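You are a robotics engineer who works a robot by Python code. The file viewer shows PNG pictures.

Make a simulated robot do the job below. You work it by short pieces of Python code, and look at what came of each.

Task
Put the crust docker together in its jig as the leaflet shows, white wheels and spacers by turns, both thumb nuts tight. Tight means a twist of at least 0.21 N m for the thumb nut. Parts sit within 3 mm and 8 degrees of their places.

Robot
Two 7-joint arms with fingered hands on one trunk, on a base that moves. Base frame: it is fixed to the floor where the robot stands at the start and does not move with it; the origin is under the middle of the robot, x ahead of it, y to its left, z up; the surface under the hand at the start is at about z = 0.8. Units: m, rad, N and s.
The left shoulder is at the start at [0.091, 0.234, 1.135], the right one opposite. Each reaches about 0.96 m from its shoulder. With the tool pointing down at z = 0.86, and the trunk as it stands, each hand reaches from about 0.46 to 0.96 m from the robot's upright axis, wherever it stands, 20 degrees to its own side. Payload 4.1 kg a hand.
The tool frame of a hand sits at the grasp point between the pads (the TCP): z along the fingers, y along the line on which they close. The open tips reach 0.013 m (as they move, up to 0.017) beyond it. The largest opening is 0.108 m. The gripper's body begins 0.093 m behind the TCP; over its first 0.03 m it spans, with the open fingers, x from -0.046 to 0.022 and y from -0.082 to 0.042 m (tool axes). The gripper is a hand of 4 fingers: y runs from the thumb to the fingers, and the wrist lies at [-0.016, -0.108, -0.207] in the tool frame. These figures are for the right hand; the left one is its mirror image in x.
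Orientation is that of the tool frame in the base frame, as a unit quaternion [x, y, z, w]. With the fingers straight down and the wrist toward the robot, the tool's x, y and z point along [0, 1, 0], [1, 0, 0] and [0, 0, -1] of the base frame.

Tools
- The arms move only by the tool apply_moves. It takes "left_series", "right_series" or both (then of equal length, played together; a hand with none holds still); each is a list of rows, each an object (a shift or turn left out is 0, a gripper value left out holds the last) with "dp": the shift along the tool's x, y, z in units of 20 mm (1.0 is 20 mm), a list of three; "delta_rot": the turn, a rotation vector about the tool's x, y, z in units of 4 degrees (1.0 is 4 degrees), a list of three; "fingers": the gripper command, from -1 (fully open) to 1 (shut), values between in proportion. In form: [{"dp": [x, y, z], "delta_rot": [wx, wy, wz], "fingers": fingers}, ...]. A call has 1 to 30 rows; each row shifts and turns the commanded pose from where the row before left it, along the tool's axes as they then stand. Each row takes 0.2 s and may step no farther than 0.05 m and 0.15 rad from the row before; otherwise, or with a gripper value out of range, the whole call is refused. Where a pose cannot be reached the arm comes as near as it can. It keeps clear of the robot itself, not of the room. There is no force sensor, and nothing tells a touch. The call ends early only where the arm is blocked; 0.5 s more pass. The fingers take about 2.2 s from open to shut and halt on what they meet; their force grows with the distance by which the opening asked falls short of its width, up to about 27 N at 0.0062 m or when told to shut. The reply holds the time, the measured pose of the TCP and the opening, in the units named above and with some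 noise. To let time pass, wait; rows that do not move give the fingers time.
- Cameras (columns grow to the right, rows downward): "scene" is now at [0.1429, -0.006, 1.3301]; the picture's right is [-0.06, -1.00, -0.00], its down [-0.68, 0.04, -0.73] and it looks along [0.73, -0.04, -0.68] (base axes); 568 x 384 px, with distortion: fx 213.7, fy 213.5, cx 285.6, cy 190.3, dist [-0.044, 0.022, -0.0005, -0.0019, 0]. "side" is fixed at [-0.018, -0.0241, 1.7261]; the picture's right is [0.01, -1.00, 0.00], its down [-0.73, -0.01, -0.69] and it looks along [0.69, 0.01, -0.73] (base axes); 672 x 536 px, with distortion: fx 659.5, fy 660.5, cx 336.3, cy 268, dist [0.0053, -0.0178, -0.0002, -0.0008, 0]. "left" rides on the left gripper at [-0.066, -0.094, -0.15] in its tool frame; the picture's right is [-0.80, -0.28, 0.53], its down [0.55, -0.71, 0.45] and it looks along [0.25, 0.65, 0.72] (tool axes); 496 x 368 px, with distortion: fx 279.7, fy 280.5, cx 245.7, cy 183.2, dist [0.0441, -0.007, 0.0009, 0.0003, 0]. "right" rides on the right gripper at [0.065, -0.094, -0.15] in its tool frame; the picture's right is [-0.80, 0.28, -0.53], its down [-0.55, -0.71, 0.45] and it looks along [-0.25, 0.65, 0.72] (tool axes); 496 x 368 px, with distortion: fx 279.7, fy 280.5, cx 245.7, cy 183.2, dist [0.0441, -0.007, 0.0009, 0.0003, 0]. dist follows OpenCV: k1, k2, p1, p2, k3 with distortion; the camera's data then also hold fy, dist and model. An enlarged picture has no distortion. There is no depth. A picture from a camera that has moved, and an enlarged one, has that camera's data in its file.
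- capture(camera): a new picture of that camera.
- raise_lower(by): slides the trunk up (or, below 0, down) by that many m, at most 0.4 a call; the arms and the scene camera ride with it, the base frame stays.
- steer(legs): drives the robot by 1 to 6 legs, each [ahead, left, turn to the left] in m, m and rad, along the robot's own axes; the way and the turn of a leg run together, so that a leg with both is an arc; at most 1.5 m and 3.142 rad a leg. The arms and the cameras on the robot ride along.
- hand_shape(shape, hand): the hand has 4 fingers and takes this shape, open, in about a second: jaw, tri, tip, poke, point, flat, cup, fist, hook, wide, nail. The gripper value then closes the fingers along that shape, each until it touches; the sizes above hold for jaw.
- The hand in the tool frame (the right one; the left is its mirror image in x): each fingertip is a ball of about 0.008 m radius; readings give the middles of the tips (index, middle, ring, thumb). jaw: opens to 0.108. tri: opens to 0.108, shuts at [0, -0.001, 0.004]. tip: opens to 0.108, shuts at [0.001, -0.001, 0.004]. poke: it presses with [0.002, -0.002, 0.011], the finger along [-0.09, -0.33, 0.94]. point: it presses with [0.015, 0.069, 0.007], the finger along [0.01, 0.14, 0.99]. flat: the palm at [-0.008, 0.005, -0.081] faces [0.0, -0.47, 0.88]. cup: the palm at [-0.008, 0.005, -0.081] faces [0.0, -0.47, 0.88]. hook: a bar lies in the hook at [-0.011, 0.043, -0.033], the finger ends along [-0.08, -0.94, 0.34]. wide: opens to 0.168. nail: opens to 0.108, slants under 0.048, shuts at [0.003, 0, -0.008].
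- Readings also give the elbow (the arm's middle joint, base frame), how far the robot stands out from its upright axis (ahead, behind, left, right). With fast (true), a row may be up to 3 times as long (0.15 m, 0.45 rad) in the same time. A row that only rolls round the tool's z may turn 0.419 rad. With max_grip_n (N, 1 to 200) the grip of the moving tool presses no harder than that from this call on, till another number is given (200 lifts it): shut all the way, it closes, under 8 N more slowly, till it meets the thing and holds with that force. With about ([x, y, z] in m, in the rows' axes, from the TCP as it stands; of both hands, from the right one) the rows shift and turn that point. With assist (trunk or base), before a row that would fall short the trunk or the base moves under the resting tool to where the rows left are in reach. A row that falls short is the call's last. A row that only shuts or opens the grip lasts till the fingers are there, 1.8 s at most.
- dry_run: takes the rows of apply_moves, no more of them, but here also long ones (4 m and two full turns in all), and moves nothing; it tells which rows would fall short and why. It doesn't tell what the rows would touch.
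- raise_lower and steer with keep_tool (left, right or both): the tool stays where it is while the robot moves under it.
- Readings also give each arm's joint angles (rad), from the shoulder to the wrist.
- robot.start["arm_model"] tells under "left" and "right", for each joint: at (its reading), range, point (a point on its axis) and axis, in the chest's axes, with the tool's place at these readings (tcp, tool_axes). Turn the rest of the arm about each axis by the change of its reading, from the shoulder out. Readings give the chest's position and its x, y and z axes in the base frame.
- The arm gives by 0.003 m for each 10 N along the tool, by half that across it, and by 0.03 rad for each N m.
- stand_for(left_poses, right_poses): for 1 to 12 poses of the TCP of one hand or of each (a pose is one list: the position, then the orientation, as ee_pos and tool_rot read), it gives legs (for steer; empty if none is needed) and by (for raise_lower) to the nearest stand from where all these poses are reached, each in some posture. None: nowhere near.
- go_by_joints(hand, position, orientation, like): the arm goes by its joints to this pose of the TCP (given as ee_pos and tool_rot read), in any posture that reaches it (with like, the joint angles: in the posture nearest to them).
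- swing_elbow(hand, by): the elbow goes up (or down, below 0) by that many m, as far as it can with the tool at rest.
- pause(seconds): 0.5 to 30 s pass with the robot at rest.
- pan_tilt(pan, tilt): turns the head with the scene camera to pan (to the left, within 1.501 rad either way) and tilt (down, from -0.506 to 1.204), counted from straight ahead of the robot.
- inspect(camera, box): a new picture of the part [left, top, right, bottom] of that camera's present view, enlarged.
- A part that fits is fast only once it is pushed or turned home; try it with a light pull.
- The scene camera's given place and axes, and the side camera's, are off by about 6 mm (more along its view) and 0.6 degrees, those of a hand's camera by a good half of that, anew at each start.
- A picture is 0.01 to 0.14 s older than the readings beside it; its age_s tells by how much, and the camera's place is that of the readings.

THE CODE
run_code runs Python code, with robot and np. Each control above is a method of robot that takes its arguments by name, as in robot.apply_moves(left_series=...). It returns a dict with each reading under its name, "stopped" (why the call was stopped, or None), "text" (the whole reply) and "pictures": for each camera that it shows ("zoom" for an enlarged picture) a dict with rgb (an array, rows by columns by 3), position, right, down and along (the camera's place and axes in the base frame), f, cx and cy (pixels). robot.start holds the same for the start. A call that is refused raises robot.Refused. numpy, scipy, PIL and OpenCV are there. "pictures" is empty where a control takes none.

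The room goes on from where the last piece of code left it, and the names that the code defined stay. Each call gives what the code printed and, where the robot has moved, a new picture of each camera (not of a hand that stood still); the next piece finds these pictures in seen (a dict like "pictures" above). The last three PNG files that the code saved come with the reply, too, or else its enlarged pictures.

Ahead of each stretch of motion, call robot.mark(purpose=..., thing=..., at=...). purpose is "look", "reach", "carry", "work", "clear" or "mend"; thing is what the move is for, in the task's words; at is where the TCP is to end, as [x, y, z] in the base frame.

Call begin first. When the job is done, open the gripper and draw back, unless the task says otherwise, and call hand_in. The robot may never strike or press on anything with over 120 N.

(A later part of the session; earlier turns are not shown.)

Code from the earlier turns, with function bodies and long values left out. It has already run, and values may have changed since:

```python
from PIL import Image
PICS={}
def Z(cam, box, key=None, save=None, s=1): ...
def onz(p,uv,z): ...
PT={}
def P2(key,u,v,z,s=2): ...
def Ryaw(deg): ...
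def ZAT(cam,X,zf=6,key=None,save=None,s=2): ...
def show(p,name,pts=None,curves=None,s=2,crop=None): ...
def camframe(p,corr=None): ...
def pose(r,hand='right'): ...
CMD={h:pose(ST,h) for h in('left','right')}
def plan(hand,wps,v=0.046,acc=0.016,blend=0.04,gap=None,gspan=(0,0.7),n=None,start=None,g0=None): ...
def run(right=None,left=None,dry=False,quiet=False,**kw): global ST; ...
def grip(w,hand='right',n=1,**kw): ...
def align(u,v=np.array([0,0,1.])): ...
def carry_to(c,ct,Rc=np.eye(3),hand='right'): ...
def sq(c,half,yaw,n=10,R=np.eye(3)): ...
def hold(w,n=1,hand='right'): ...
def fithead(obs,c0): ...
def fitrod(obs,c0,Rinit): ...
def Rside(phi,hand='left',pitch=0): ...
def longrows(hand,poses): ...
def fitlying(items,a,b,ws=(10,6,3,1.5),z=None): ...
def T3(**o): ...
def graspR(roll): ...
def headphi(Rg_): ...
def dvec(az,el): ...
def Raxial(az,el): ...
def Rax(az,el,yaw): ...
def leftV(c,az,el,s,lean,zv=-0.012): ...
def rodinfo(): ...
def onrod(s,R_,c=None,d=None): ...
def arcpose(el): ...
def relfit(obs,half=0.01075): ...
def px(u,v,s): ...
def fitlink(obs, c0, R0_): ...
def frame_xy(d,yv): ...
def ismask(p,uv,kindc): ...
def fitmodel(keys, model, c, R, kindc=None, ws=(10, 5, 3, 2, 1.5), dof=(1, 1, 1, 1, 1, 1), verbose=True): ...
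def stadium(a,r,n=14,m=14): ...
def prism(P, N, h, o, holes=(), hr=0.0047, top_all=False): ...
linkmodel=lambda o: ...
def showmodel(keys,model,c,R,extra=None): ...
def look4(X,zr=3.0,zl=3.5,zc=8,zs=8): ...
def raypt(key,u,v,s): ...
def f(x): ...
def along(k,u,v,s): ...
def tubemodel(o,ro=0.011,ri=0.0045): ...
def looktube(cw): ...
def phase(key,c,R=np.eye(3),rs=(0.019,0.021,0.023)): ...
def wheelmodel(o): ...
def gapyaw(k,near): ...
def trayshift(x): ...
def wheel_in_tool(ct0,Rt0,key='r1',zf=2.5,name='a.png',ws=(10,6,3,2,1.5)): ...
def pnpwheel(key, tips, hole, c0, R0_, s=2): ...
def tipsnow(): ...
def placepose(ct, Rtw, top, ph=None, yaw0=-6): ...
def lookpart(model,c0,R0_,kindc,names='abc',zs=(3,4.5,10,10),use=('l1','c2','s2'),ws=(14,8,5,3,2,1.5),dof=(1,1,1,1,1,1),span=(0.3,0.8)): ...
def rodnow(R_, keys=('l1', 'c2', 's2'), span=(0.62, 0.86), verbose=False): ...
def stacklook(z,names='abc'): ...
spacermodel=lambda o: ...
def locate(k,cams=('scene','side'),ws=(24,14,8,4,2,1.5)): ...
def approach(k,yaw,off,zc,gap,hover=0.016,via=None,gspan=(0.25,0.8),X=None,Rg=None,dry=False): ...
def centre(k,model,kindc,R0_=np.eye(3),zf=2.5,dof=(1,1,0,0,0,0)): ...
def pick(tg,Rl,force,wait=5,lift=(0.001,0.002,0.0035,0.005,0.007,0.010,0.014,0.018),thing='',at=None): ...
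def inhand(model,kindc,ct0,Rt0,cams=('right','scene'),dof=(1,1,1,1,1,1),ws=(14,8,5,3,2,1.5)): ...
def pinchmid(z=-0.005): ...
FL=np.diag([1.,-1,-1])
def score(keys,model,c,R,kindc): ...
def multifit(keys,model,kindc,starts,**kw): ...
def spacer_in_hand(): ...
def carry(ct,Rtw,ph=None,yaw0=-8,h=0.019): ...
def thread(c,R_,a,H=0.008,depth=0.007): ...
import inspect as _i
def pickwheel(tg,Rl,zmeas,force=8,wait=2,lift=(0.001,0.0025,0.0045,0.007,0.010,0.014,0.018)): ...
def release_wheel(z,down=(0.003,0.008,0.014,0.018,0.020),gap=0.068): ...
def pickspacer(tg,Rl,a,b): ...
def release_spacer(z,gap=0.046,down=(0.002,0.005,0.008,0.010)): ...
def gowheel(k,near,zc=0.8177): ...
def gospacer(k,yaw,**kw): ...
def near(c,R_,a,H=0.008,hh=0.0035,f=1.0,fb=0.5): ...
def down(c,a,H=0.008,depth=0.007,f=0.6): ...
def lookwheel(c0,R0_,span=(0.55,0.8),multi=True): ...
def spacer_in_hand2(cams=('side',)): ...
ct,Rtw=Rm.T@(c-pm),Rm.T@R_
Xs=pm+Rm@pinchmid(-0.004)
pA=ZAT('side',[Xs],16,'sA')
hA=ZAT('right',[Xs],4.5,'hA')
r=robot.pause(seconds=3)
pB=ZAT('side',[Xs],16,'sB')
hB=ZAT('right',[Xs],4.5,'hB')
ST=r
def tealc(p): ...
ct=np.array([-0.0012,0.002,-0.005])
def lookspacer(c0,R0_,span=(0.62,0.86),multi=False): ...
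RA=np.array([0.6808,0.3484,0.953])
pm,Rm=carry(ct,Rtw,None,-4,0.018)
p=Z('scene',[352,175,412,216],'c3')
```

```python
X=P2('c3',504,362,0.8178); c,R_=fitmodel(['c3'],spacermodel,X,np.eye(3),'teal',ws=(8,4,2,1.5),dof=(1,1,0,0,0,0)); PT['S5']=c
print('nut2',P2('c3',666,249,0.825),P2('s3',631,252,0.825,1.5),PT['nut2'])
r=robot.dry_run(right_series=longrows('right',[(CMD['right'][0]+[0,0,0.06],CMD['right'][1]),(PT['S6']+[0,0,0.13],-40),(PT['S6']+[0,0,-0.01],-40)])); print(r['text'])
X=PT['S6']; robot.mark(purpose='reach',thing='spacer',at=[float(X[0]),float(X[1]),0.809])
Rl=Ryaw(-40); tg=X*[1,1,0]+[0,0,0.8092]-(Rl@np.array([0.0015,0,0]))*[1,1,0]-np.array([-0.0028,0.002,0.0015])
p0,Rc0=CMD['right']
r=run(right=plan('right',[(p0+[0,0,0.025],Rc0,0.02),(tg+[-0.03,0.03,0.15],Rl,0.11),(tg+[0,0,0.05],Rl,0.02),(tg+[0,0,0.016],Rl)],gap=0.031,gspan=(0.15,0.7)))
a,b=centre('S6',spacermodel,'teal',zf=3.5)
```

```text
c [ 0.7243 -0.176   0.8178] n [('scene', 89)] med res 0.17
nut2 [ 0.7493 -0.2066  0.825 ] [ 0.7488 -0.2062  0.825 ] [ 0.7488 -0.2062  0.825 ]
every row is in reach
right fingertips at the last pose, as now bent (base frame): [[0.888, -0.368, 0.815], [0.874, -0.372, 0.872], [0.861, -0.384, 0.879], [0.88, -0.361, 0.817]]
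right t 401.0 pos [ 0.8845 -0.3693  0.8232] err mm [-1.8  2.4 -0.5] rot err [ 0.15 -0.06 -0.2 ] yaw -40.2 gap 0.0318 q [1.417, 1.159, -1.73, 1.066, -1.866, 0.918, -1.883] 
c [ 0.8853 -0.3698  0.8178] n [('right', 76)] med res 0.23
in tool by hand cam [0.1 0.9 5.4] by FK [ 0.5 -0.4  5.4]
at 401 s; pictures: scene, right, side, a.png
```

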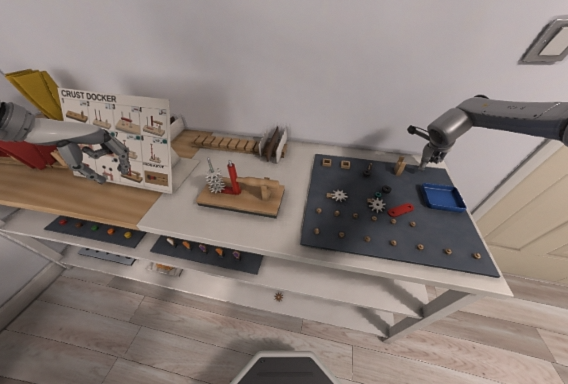

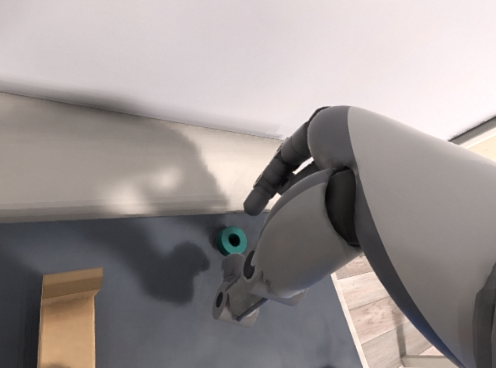

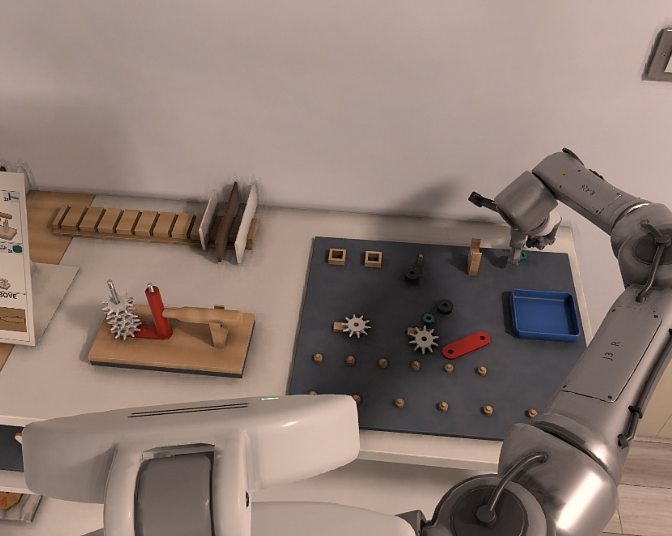

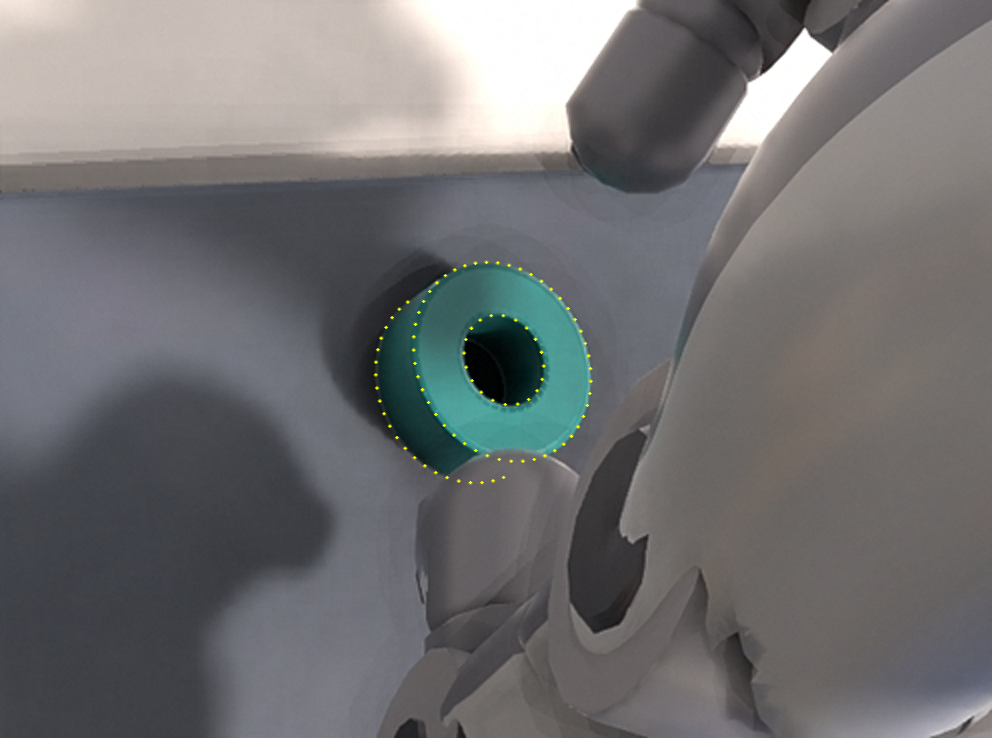

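```python
print('edge',P2('r1',300,187,0.81),P2('r1',560,178,0.81),P2('r1',720,168,0.81))
def atmat(k,zt=-0.0078,zf=4.5):
    pm,Rm=pose(ST); X=pm+Rm@np.array([0.001,0,zt]); ZAT('right',[X],zf,'r1')
    starts=[(X+Rm@np.array([dx,dy,0]),np.eye(3)) for dx in(-0.002,0,0.002) for dy in(-0.002,0,0.002)]
    c,R_=multifit(['r1'],spacermodel,'teal',starts,ws=(12,8,5,3,2,1.5),dof=(1,1,0,0,0,0)); showmodel(['r1'],spacermodel,c,R_)
    a=Rm.T@(c-pm); print('in tool',(a*1000).round(1),'tips',ST['right_fingertips'][0],ST['right_fingertips'][3]); return a
pm,Rm=pose(ST); Xc=pm+Rm@(0.6*a+0.4*b); Rl=Ryaw(-60)
tg=Xc*[1,1,0]+[0,0,0.8088]-(Rl@np.array([0.0015,0,0]))*[1,1,0]-np.array([-0.0022,0.0024,0])
p0,Rc0=CMD['right']
seq=[(p0+(tg-p0)*[min(1,f*1.5),min(1,f*1.5),f],Ryaw(-40-20*min(1,f*1.5)),0.031) for f in(0.15,0.35,0.55,0.75,0.9,1.0)]
r=run(right=seq); a=atmat('S6')
```

```text
edge [ 0.9079 -0.3574  0.81  ] [ 0.9052 -0.3891  0.81  ] [ 0.9038 -0.4119  0.81  ]
right t 402.5 pos [ 0.8845 -0.371   0.81  ] err mm [-1.4  1.4  1.2] rot err [ 0.31 -0.27  0.02] yaw -60.0 gap 0.0317 q [1.419, 1.052, -1.749, 0.953, -1.876, 1.114, -1.593] 
score 48.0
in tool [ 1.9 -0.2 -7.8] tips [0.0008, 0.0232, -0.0088] [0.0001, -0.024, -0.009]
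at 403 s; pictures: scene, right, side, a.png
```

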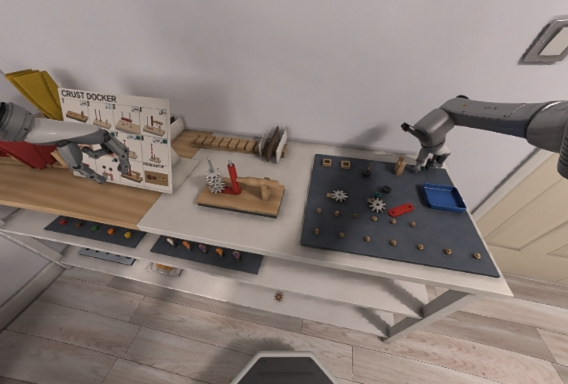

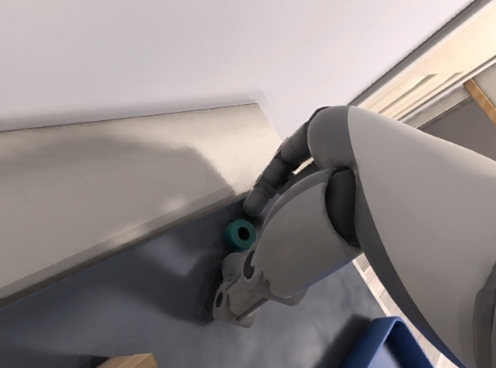

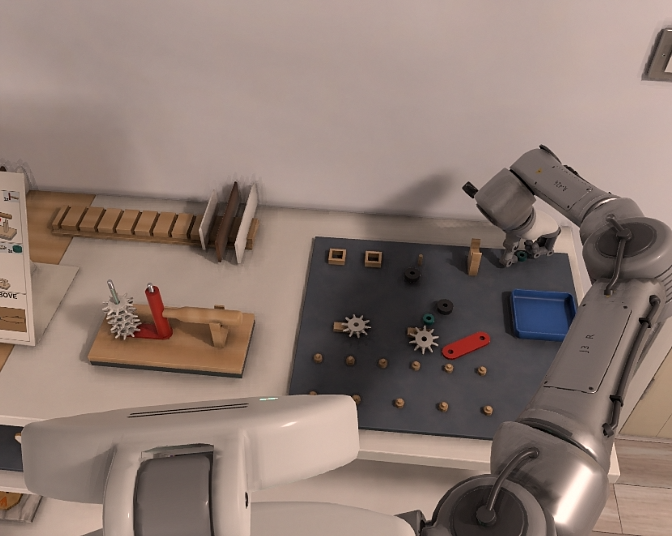

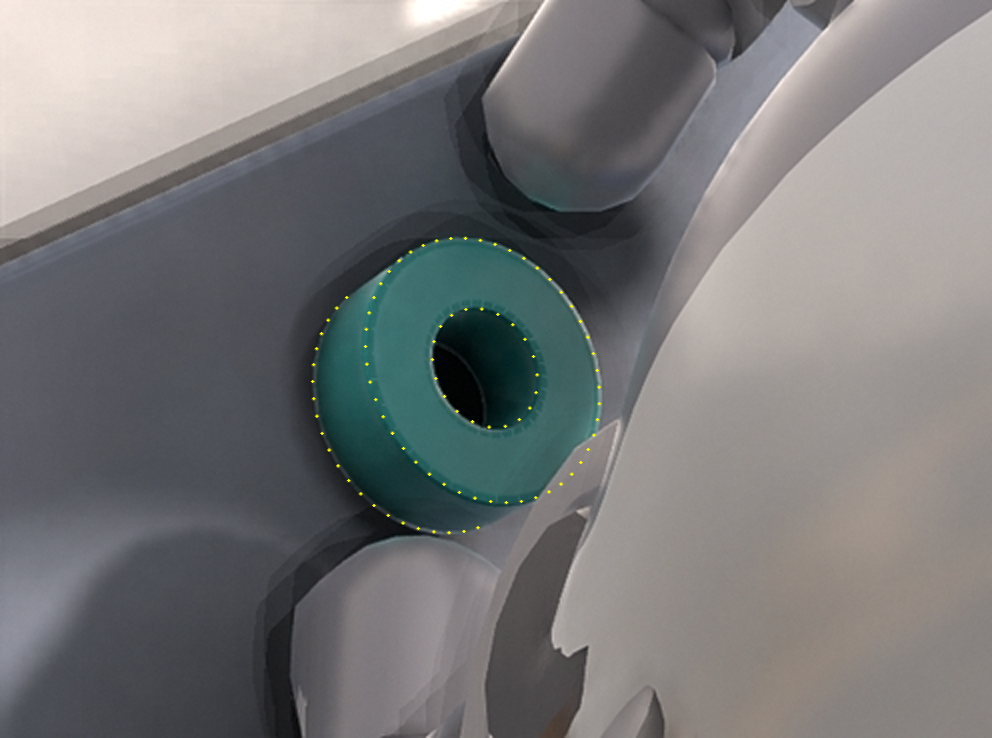

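```python
def shutlift(force=6,wait=5,thing='spacer',lift=(0.001,0.002,0.0035,0.005,0.007,0.010,0.014,0.018),at=None):
    r=grip(0.0,n=wait,max_grip_n=force)
    robot.mark(purpose='carry',thing=thing,at=at or [float(RA[0]),float(RA[1]),0.94])
    p0,Rc0=CMD['right']
    r=run(right=[(p0+[0,0,d],Rc0,0.0) for d in lift]); print(r['right_fingertips']); return r
shutlift()
def spacer_in_hand3():
    pm,Rm=pose(ST); m=pinchmid(-0.003); X=pm+Rm@m; ZAT('right',[X],4.5,'hr'); starts=[]
    for tx,ty in((0,0),(3,-13),(-8,0),(8,4)):
        for d in((0,0,0),(-0.003,0.001,0),(0.002,0,0.001),(0,0.002,-0.002)):
            n=np.array([np.tan(np.radians(tx)),np.tan(np.radians(ty)),-1.]); n/=np.linalg.norm(n); starts.append((pm+Rm@(m+d),Rm@align(np.array([0,0,-1.]),n)@FL))
    c,R_=multifit(['hr'],spacermodel,'teal',starts,ws=(10,6,4,2,1.5),dof=(1,1,1,1,1,0)); showmodel(['hr'],spacermodel,c,R_)
    ct,Rt_=Rm.T@(c-pm),Rm.T@R_; print('in tool mm',(ct*1000).round(1),'normal deg',np.degrees(Rt_[:2,2]).round(1),'pinch mid',(m*1000).round(1)); return ct,Rt_
ct,Rtw=spacer_in_hand3(); pm,Rm=pose(ST); ZAT('side',[pm],16,'hside','b.png',1)
```

```text
right t 404.6 pos [ 0.8843 -0.371   0.8099] err mm [-1.6  1.4  1.1] rot err [ 0.2  -0.3   0.02] yaw -60.0 gap 0.017 q [1.419, 1.052, -1.749, 0.953, -1.876, 1.114, -1.593] 
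[[0.0013, 0.0156, -0.0078], [-0.0089, -0.0035, -0.0623], [-0.0267, -0.0054, -0.0694], [0.0006, -0.015, -0.0091]]
right t 406.6 pos [ 0.8833 -0.3684  0.8282] err mm [-2.6  4.   1.4] rot err [ 0.17 -0.19  0.13] yaw -59.9 gap 0.0162 q [1.445, 1.07, -1.745, 0.97, -1.871, 1.136, -1.606] 
[[0.0013, 0.0156, -0.0078], [-0.009, -0.0031, -0.0638], [-0.0263, -0.0048, -0.071], [0.0006, -0.015, -0.0091]]
score 33.8
in tool mm [ 0.9  5.3 -1.9] normal deg [ 0.2 -2.5] pinch mid [ 0.9  0.9 -3. ]
at 407 s; pictures: scene, right, side, a.png, b.png
```

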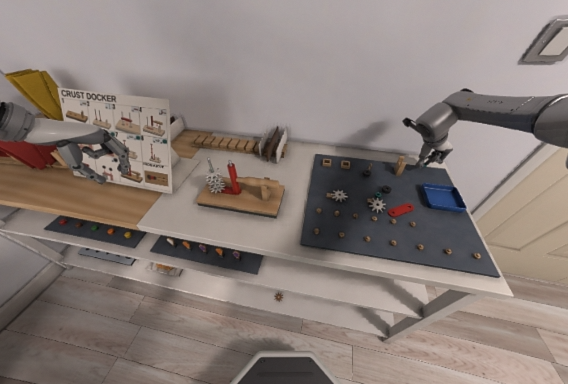

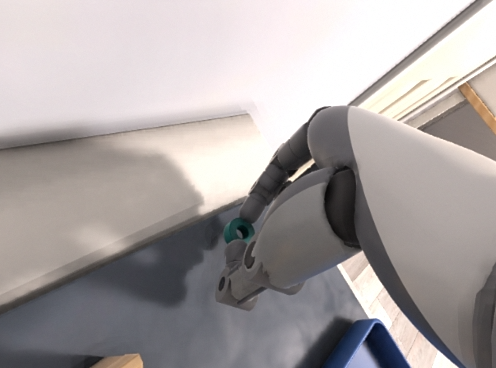

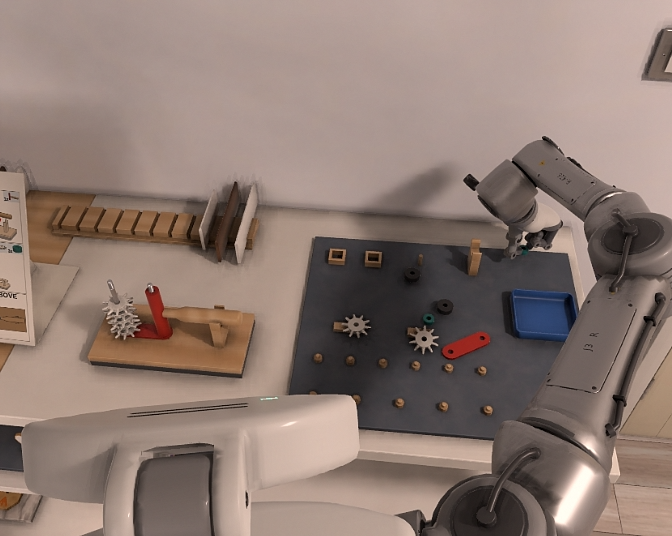

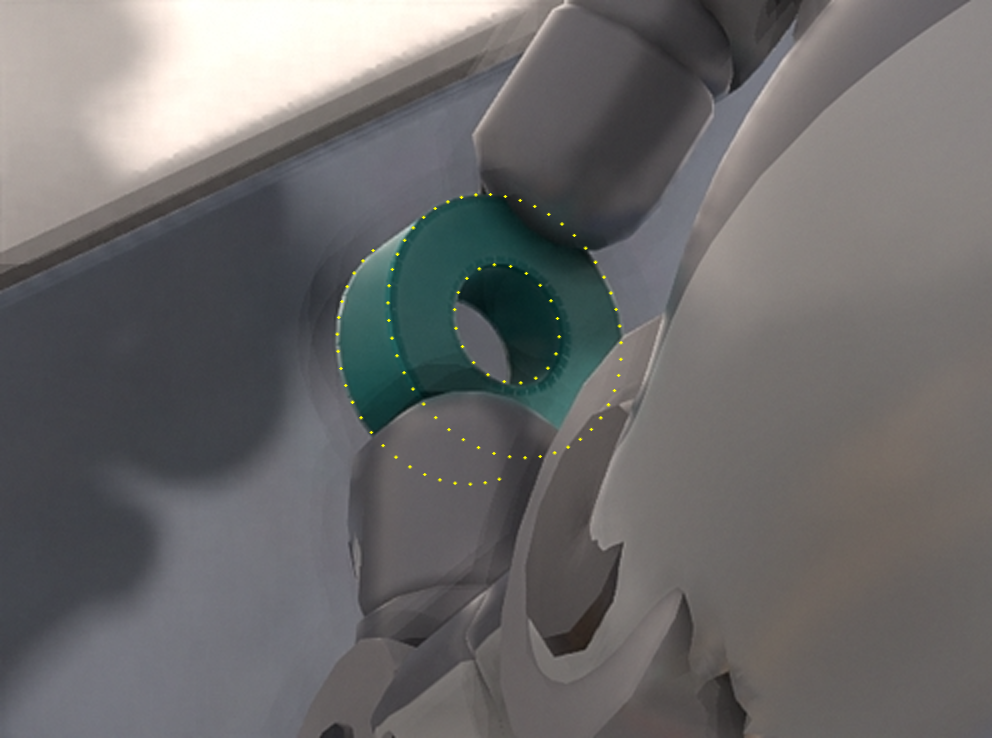

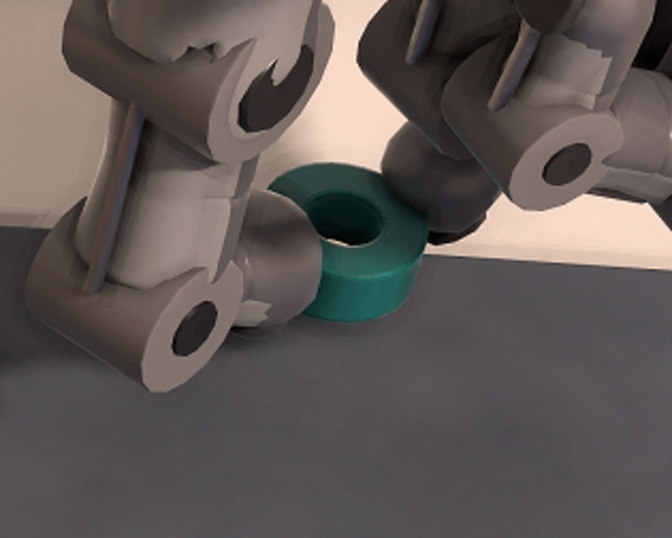

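```python
ct=np.array([0.0018,0.002,-0.0055])
tgc,Rt=placepose(ct,Rtw,RA+[0,0,0.018],None,-4)
p0,Rc0=CMD['right']
seq=plan('right',[(p0+[-0.035,0.01,0.09],Rc0,0.06),(np.array([0.73,0.0,0.955]),Ryaw(-30),0.15),(tgc+[0,0,0.024],Rt,0.03),(tgc,Rt)],v=0.042,acc=0.009)
P_=np.array([s[0] for s in seq]); print(len(seq),P_[::2].round(3).tolist())
r=run(right=seq); print(r['right_fingertips']); pm,Rm=pose(ST)
c,R_,a=lookspacer(pm+Rm@ct,Rm@Rtw,span=(0.64,0.84),multi=True)
```

```text
25 [[0.884, -0.372, 0.832], [0.87, -0.368, 0.867], [0.841, -0.329, 0.917], [0.814, -0.251, 0.928], [0.788, -0.173, 0.937], [0.762, -0.094, 0.945], [0.74, -0.014, 0.953], [0.722, 0.067, 0.961], [0.708, 0.149, 0.969], [0.696, 0.231, 0.977], [0.686, 0.303, 0.984], [0.68, 0.343, 0.981], [0.68, 0.345, 0.964]]
right t 412.8 pos [0.6797 0.346  0.9652] err mm [-0.   1.2  0.9] rot err [ 0.27 -0.16 -0.14] yaw -4.1 gap 0.0 q [1.911, 0.124, -1.492, 1.016, -1.801, 1.401, -1.627] 
[[0.0026, 0.0071, -0.007], [-0.0085, -0.0038, -0.0624], [-0.0264, -0.0043, -0.0711], [0.0033, -0.0058, -0.0092]]
score 0.0
rod [0.6813 0.3487 0.953 ] bottom-rod [ 0.8 -1.1  9.6] tilt [-0.2 -0.3] in tool [ 1.8  2.  -5.5]
at 413 s; pictures: scene, right, side, a.png, b.png, c.png
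```

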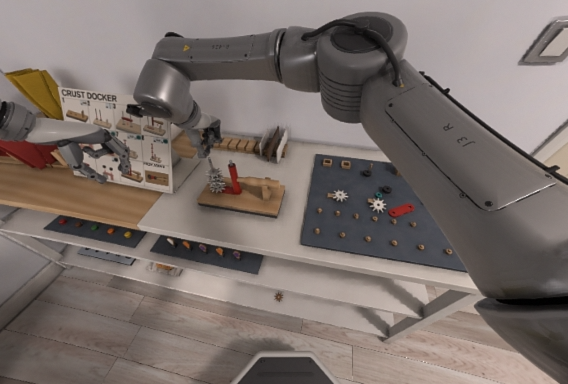

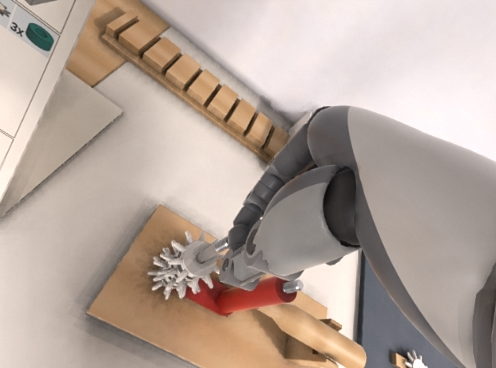

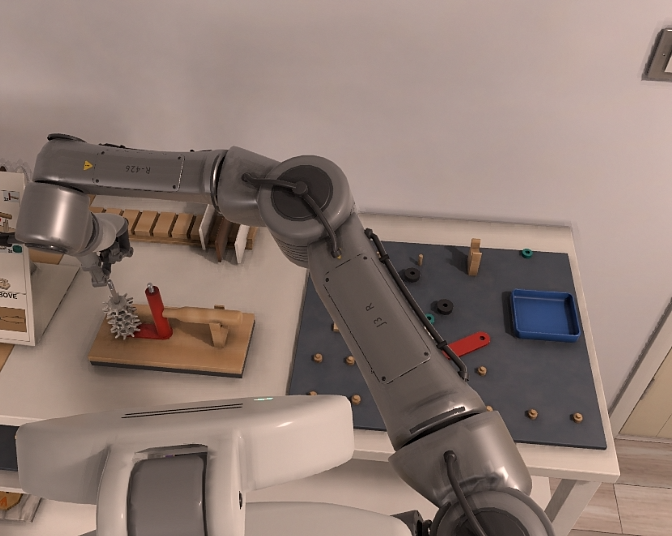

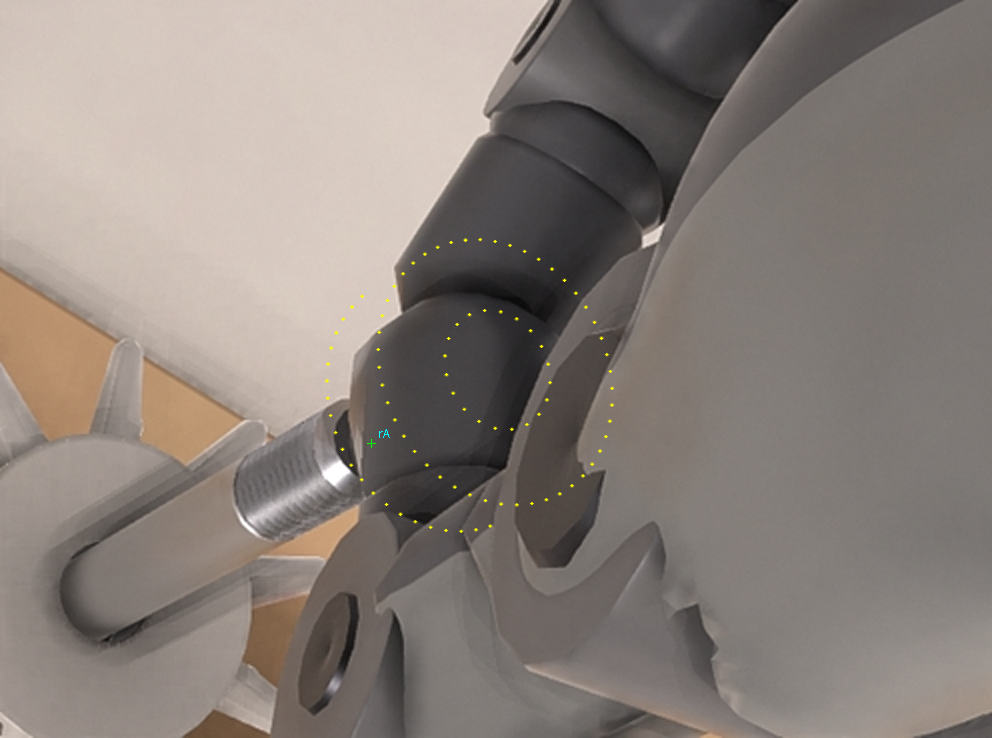

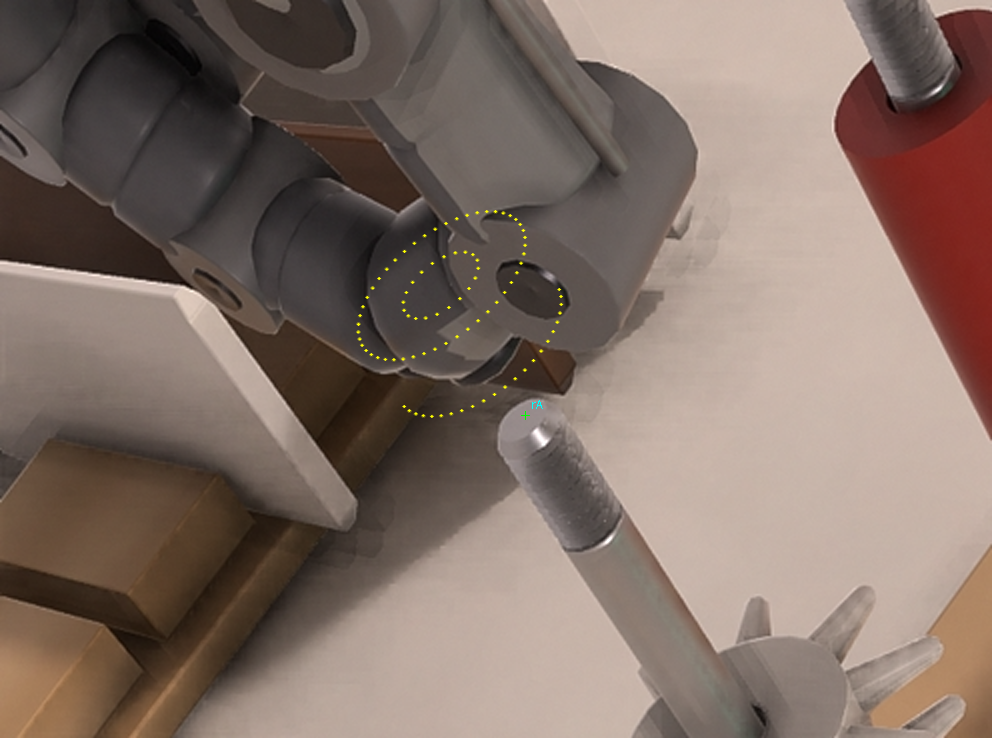

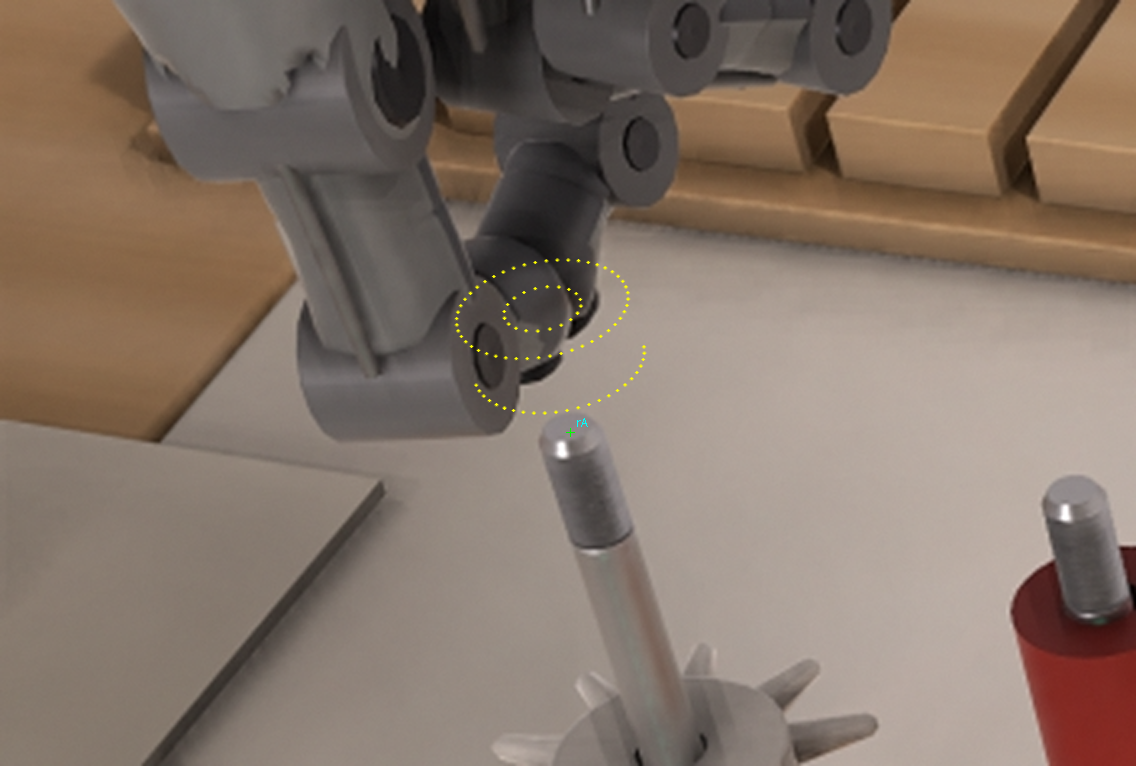

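```python
p=Z('side',[500,232,556,277],'s3'); X=P2('s3',500,380,0.8178,1.5); show(p,'a.png',None,s=1.5)
im=p['rgb'].astype(float); m=(im[...,1]>im[...,0]*1.35)&(im[...,1]>30); ys,xs=np.nonzero(m); X=onz(p,(xs.mean(),ys.mean()),0.814)+[0,0,0.0038]
c,R_=fitmodel(['s3'],spacermodel,X,np.eye(3),'teal',ws=(14,8,4,2,1.5),dof=(1,1,0,0,0,0)); showmodel(['s3'],spacermodel,c,R_); PT['S6']=c
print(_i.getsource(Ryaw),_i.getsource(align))
```

```text
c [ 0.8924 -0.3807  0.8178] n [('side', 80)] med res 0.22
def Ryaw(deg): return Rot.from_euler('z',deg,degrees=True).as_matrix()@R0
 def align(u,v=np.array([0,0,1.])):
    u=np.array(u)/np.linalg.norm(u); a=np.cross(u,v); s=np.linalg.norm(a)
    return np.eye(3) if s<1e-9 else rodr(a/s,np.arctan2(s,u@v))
at 413 s; pictures: a.png
```

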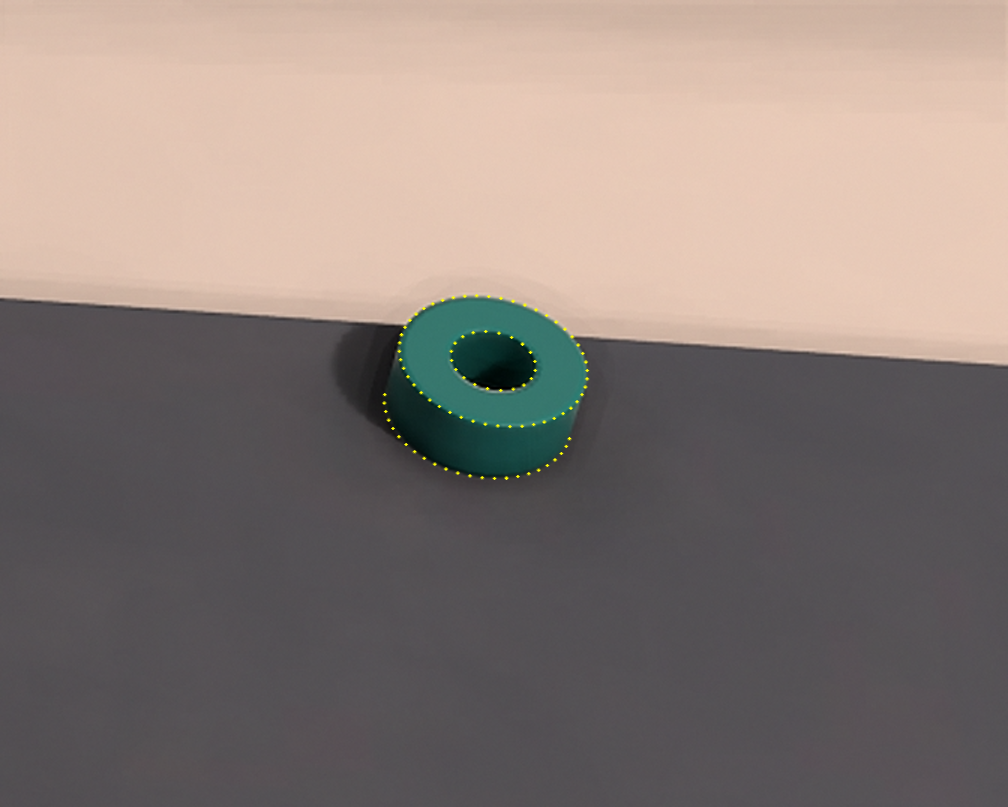

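```python
def tiltpose(X,yaw,ty=-13.5,ct=(0.0013,0.001,-0.0046)):
    n=np.array([0,np.sin(np.radians(ty)),-np.cos(np.radians(ty))])
    R=align(Ryaw(yaw)@n,np.array([0,0,1.]))@Ryaw(yaw)
    return np.array(X)-R@np.array(ct),R
pt,Rl=tiltpose(PT['S6'],-76); print(pt,Rl.round(3)); tg=pt-np.array([-0.002,0.002,0.0005])
for nm,v in dict(cam=(0.065,-0.094,-0.15),wrist=(-0.016,-0.108,-0.207),ring=(-0.05,0.045,-0.035),idx=(0,0.022,-0.008),th=(0,-0.05,-0.01)).items(): print(nm,(pt+Rl@np.array(v)).round(3))
p0,Rc0=CMD['right']
seq=plan('right',[(p0+[0,0,0.025],Rc0,0.02),(tg+[-0.04,0.02,0.15],Rl,0.11),(tg+[0,0,0.05],Rl,0.02),(tg+[0,0,0.016],Rl)],gap=0.029,gspan=(0.15,0.7))
r=run(right=seq+[(tg,Rl,0.029)],dry=True)
```

```text
[ 0.8906 -0.379   0.8136] [[ 0.97   0.235 -0.056]
 [ 0.242 -0.943  0.227]
 [ 0.    -0.233 -0.972]]
cam [ 0.94  -0.309  0.981]
wrist [ 0.861 -0.328  1.04 ]
ring [ 0.855 -0.442  0.837]
idx [ 0.896 -0.402  0.816]
th [ 0.879 -0.334  0.835]
24 rows: every row is in reach
right fingertips at the last pose, as now bent (base frame): [[0.895, -0.386, 0.819], [0.884, -0.392, 0.876], [0.867, -0.397, 0.884], [0.893, -0.375, 0.824]]
at 413 s; pictures: scene, side
```

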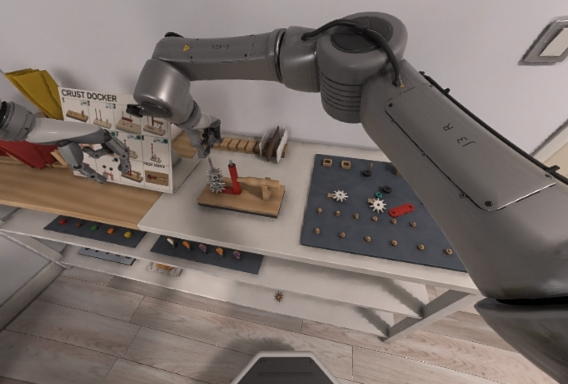

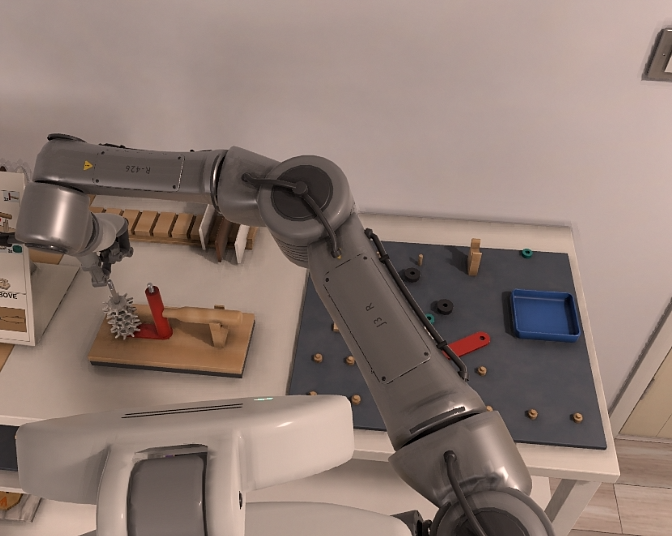

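```python
robot.mark(purpose='mend',thing='spacer',at=[float(x) for x in pt])
r=run(right=seq); print(r['right_fingertips'])
a,b=centre('S6',spacermodel,'teal',zf=3.5); pm,Rm=pose(ST); print('world offset by hand cam',((Rm@a)*1000).round(1),'wanted',((Rl@np.array([0.0013,0.001,-0.0046]))*1000).round(1))
ZAT('side',[PT['S6']+[0,0,0.008]],12,'hside','b.png',1)
```

```text
right t 418.4 pos [ 0.8906 -0.3776  0.8299] err mm [-2.   3.4  0.8] rot err [ 0.29 -0.2  -0.27] yaw -76.2 gap 0.0288 q [1.36, 0.976, -1.587, 0.602, -1.646, 1.288, -1.733] 
[[0.0005, 0.0222, -0.0069], [-0.0089, -0.0035, -0.0512], [-0.0268, -0.0077, -0.06], [0.0, -0.0222, -0.0089]]
c [ 0.8934 -0.381   0.8178] n [('right', 85)] med res 0.16
in tool by hand cam [ 1.8  6.7 10.8] by FK [ 0.9  6.2 10.9]
world offset by hand cam [  2.8  -3.4 -12.1] wanted [ 1.8 -1.7  4.2]
at 418 s; pictures: scene, right, side, a.png, b.png
```

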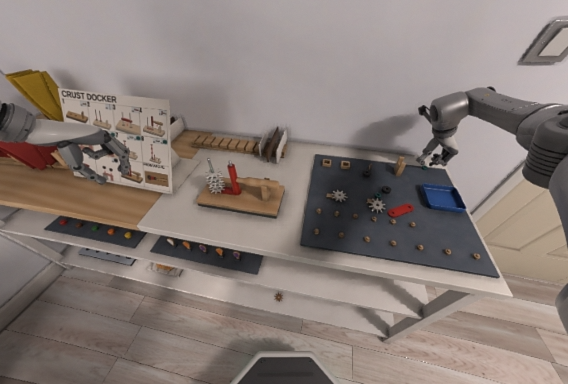

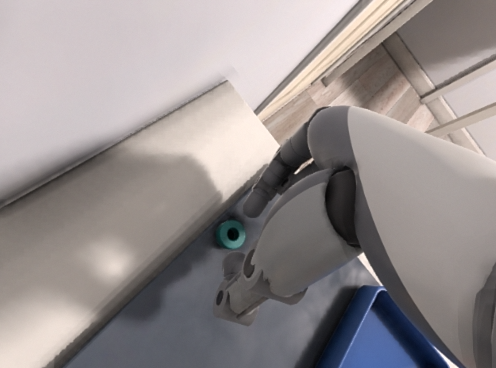

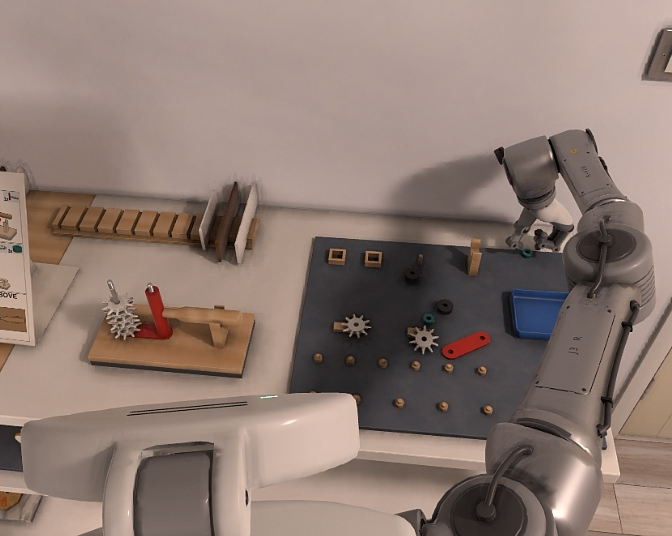

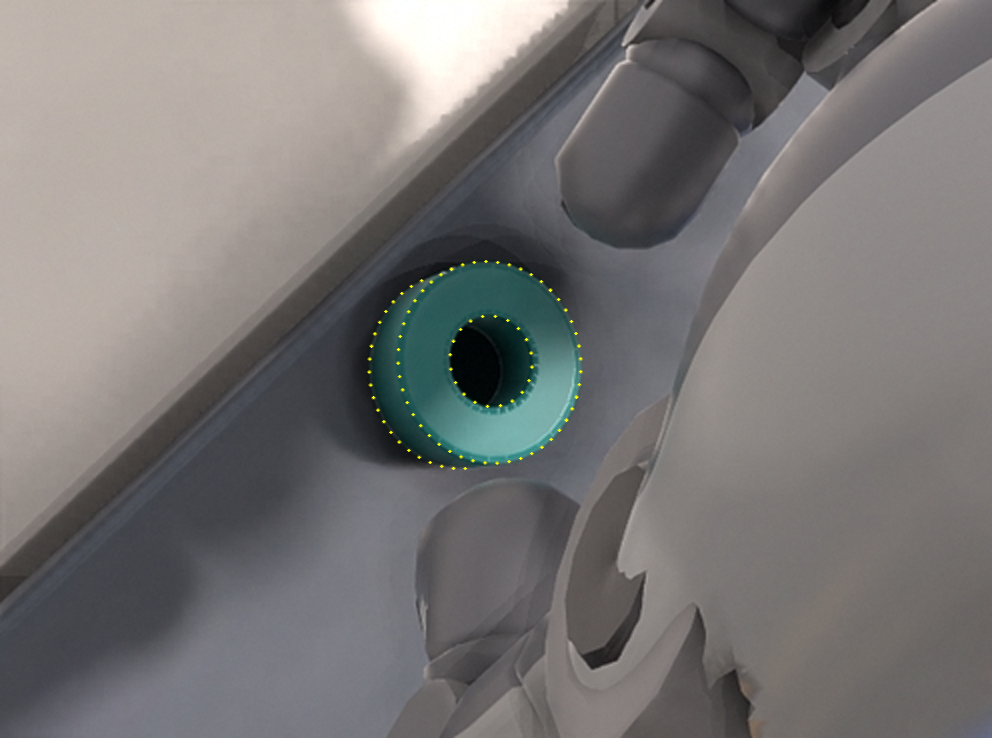

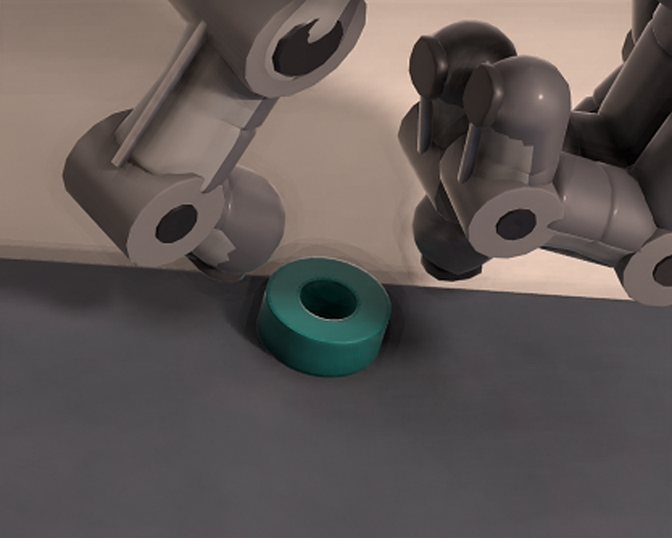

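```python
tg=tg+[0.0006,-0.0008,0]
r=run(right=plan('right',[(tg,Rl)],v=0.006,acc=0.004)); print(r['right_fingertips'])
a,b=centre('S6',spacermodel,'teal',zf=4.5)
ZAT('side',[PT['S6']],14,'hside','b.png',1); ZAT('scene',[PT['S6']],14,'hsc','c.png',2)
```

```text
right t 419.7 pos [ 0.8902 -0.3782  0.8147] err mm [-3.   3.6  1.6] rot err [ 0.19 -0.36 -0.05] yaw -76.0 gap 0.029 q [1.339, 0.958, -1.585, 0.579, -1.644, 1.267, -1.735] 
[[0.0002, 0.0211, -0.0086], [-0.0089, -0.0035, -0.0512], [-0.0268, -0.0077, -0.06], [0.0, -0.0222, -0.0089]]
c [ 0.8937 -0.3806  0.8178] n [('right', 87)] med res 0.23
in tool by hand cam [ 2.8  2.3 -3.7] by FK [ 1.5  2.2 -3.7]
at 420 s; pictures: scene, right, side, a.png, b.png, c.png
```

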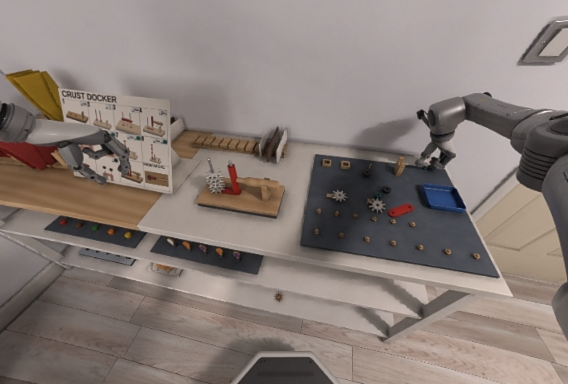

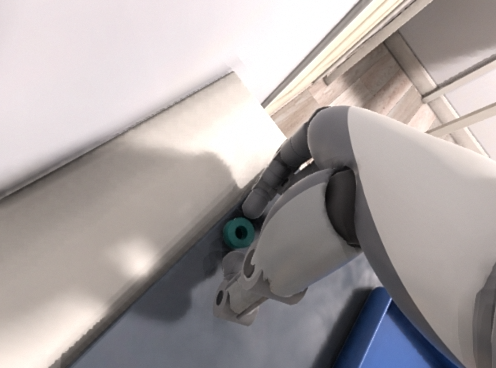

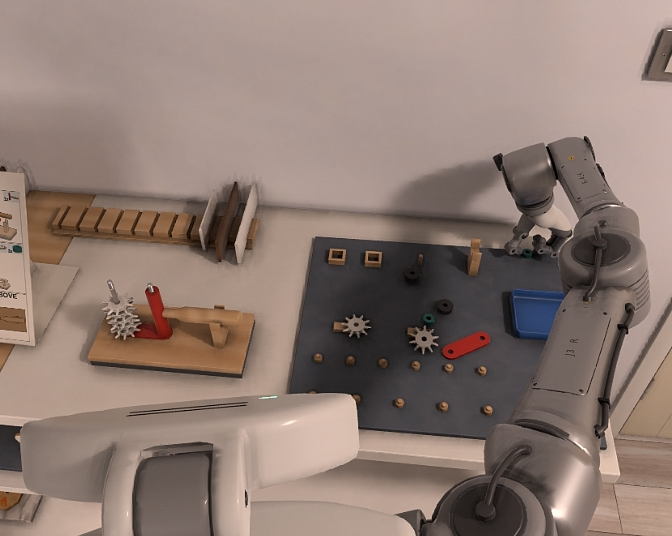

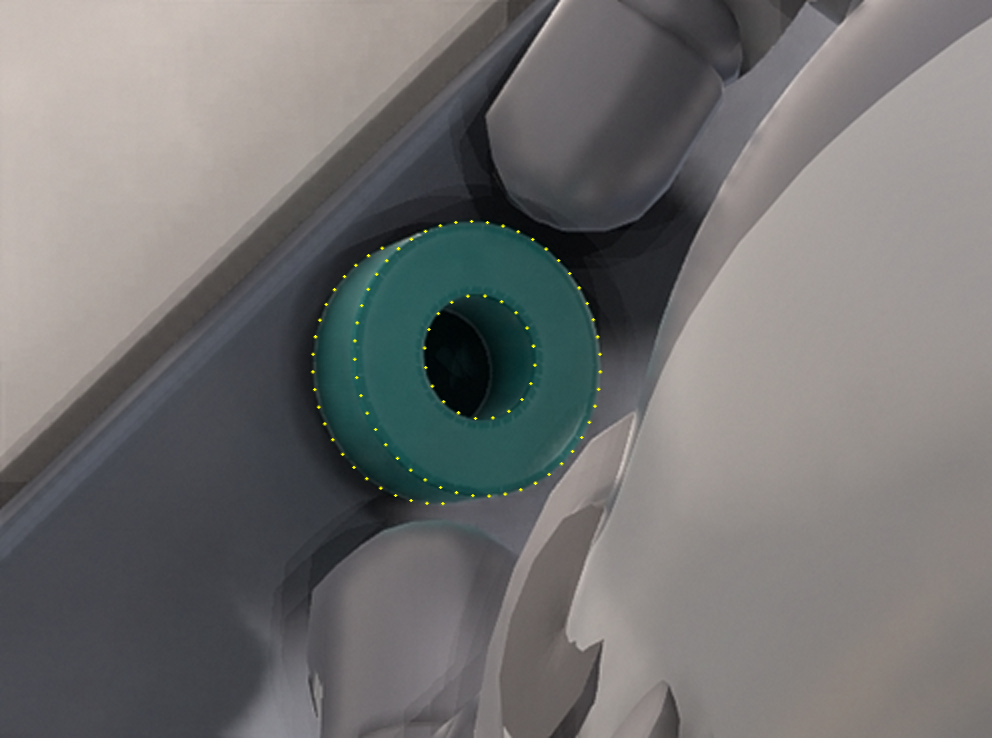

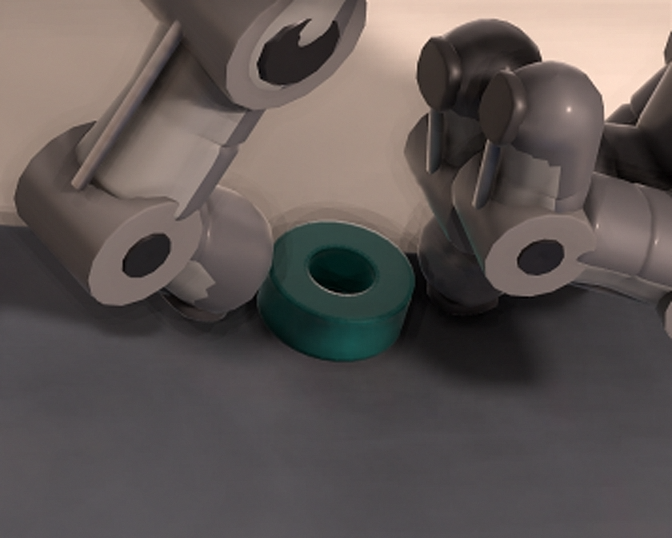

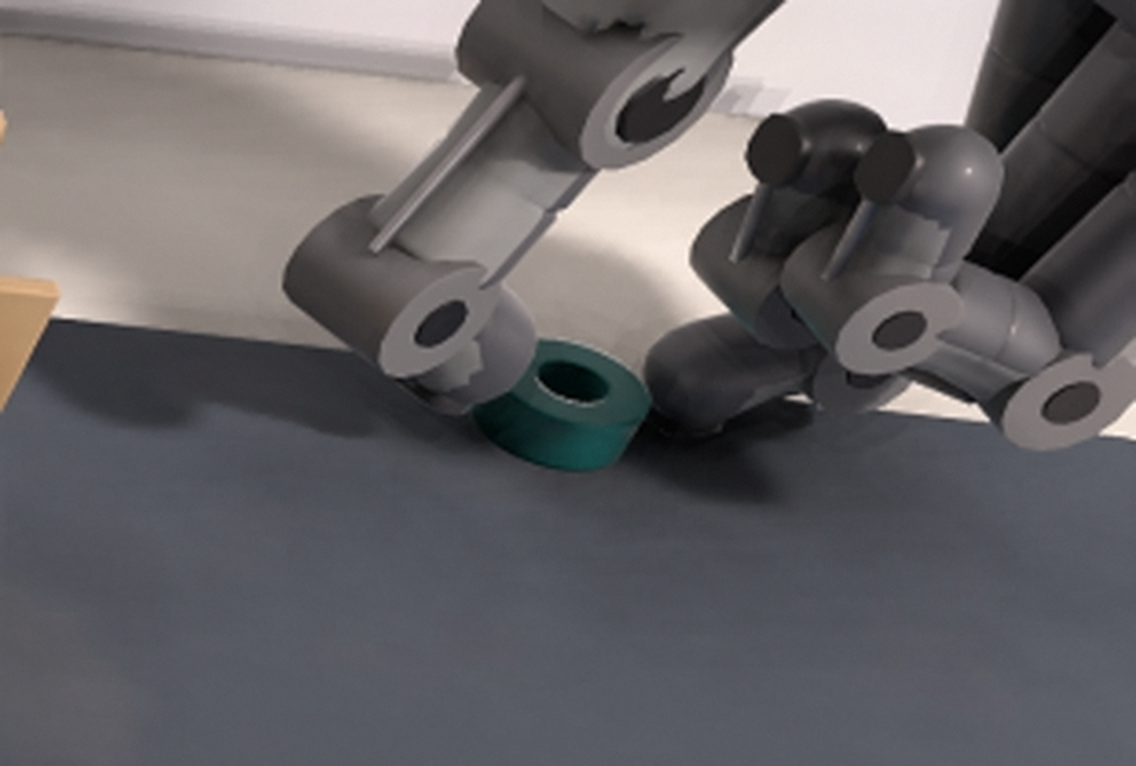

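```python
pm,Rm=pose(ST); p=PICS['r1']; o=camframe(p)[0]; print('cam in tool',(Rm.T@(o-pm)*1000).round(1))
f=np.array(ST['right_fingertips']); circ=[]
for i in(0,3):
    C=pm+Rm@f[i]; d=(C-o)/np.linalg.norm(C-o); u=np.cross(d,[0,0,1.]); u/=np.linalg.norm(u); v=np.cross(d,u); th=np.linspace(0,2*np.pi,48,endpoint=False)
    circ.append(C+0.008*(np.cos(th)[:,None]*u+np.sin(th)[:,None]*v))
line=np.array([pm+Rm@np.array([0.0015,y,-0.0045-0.24*y]) for y in np.linspace(-0.012,0.012,13)])
show(p,'a.png',{'i':pm+Rm@f[0],'t':pm+Rm@f[3]},circ+[line])
p=PICS['hside']; show(p,'b.png',{'i':pm+Rm@f[0],'t':pm+Rm@f[3],'S':PT['S6']},s=1.5)
```

```text
cam in tool [  64.9  -93.7 -153.5]
at 420 s; pictures: a.png, b.png
```

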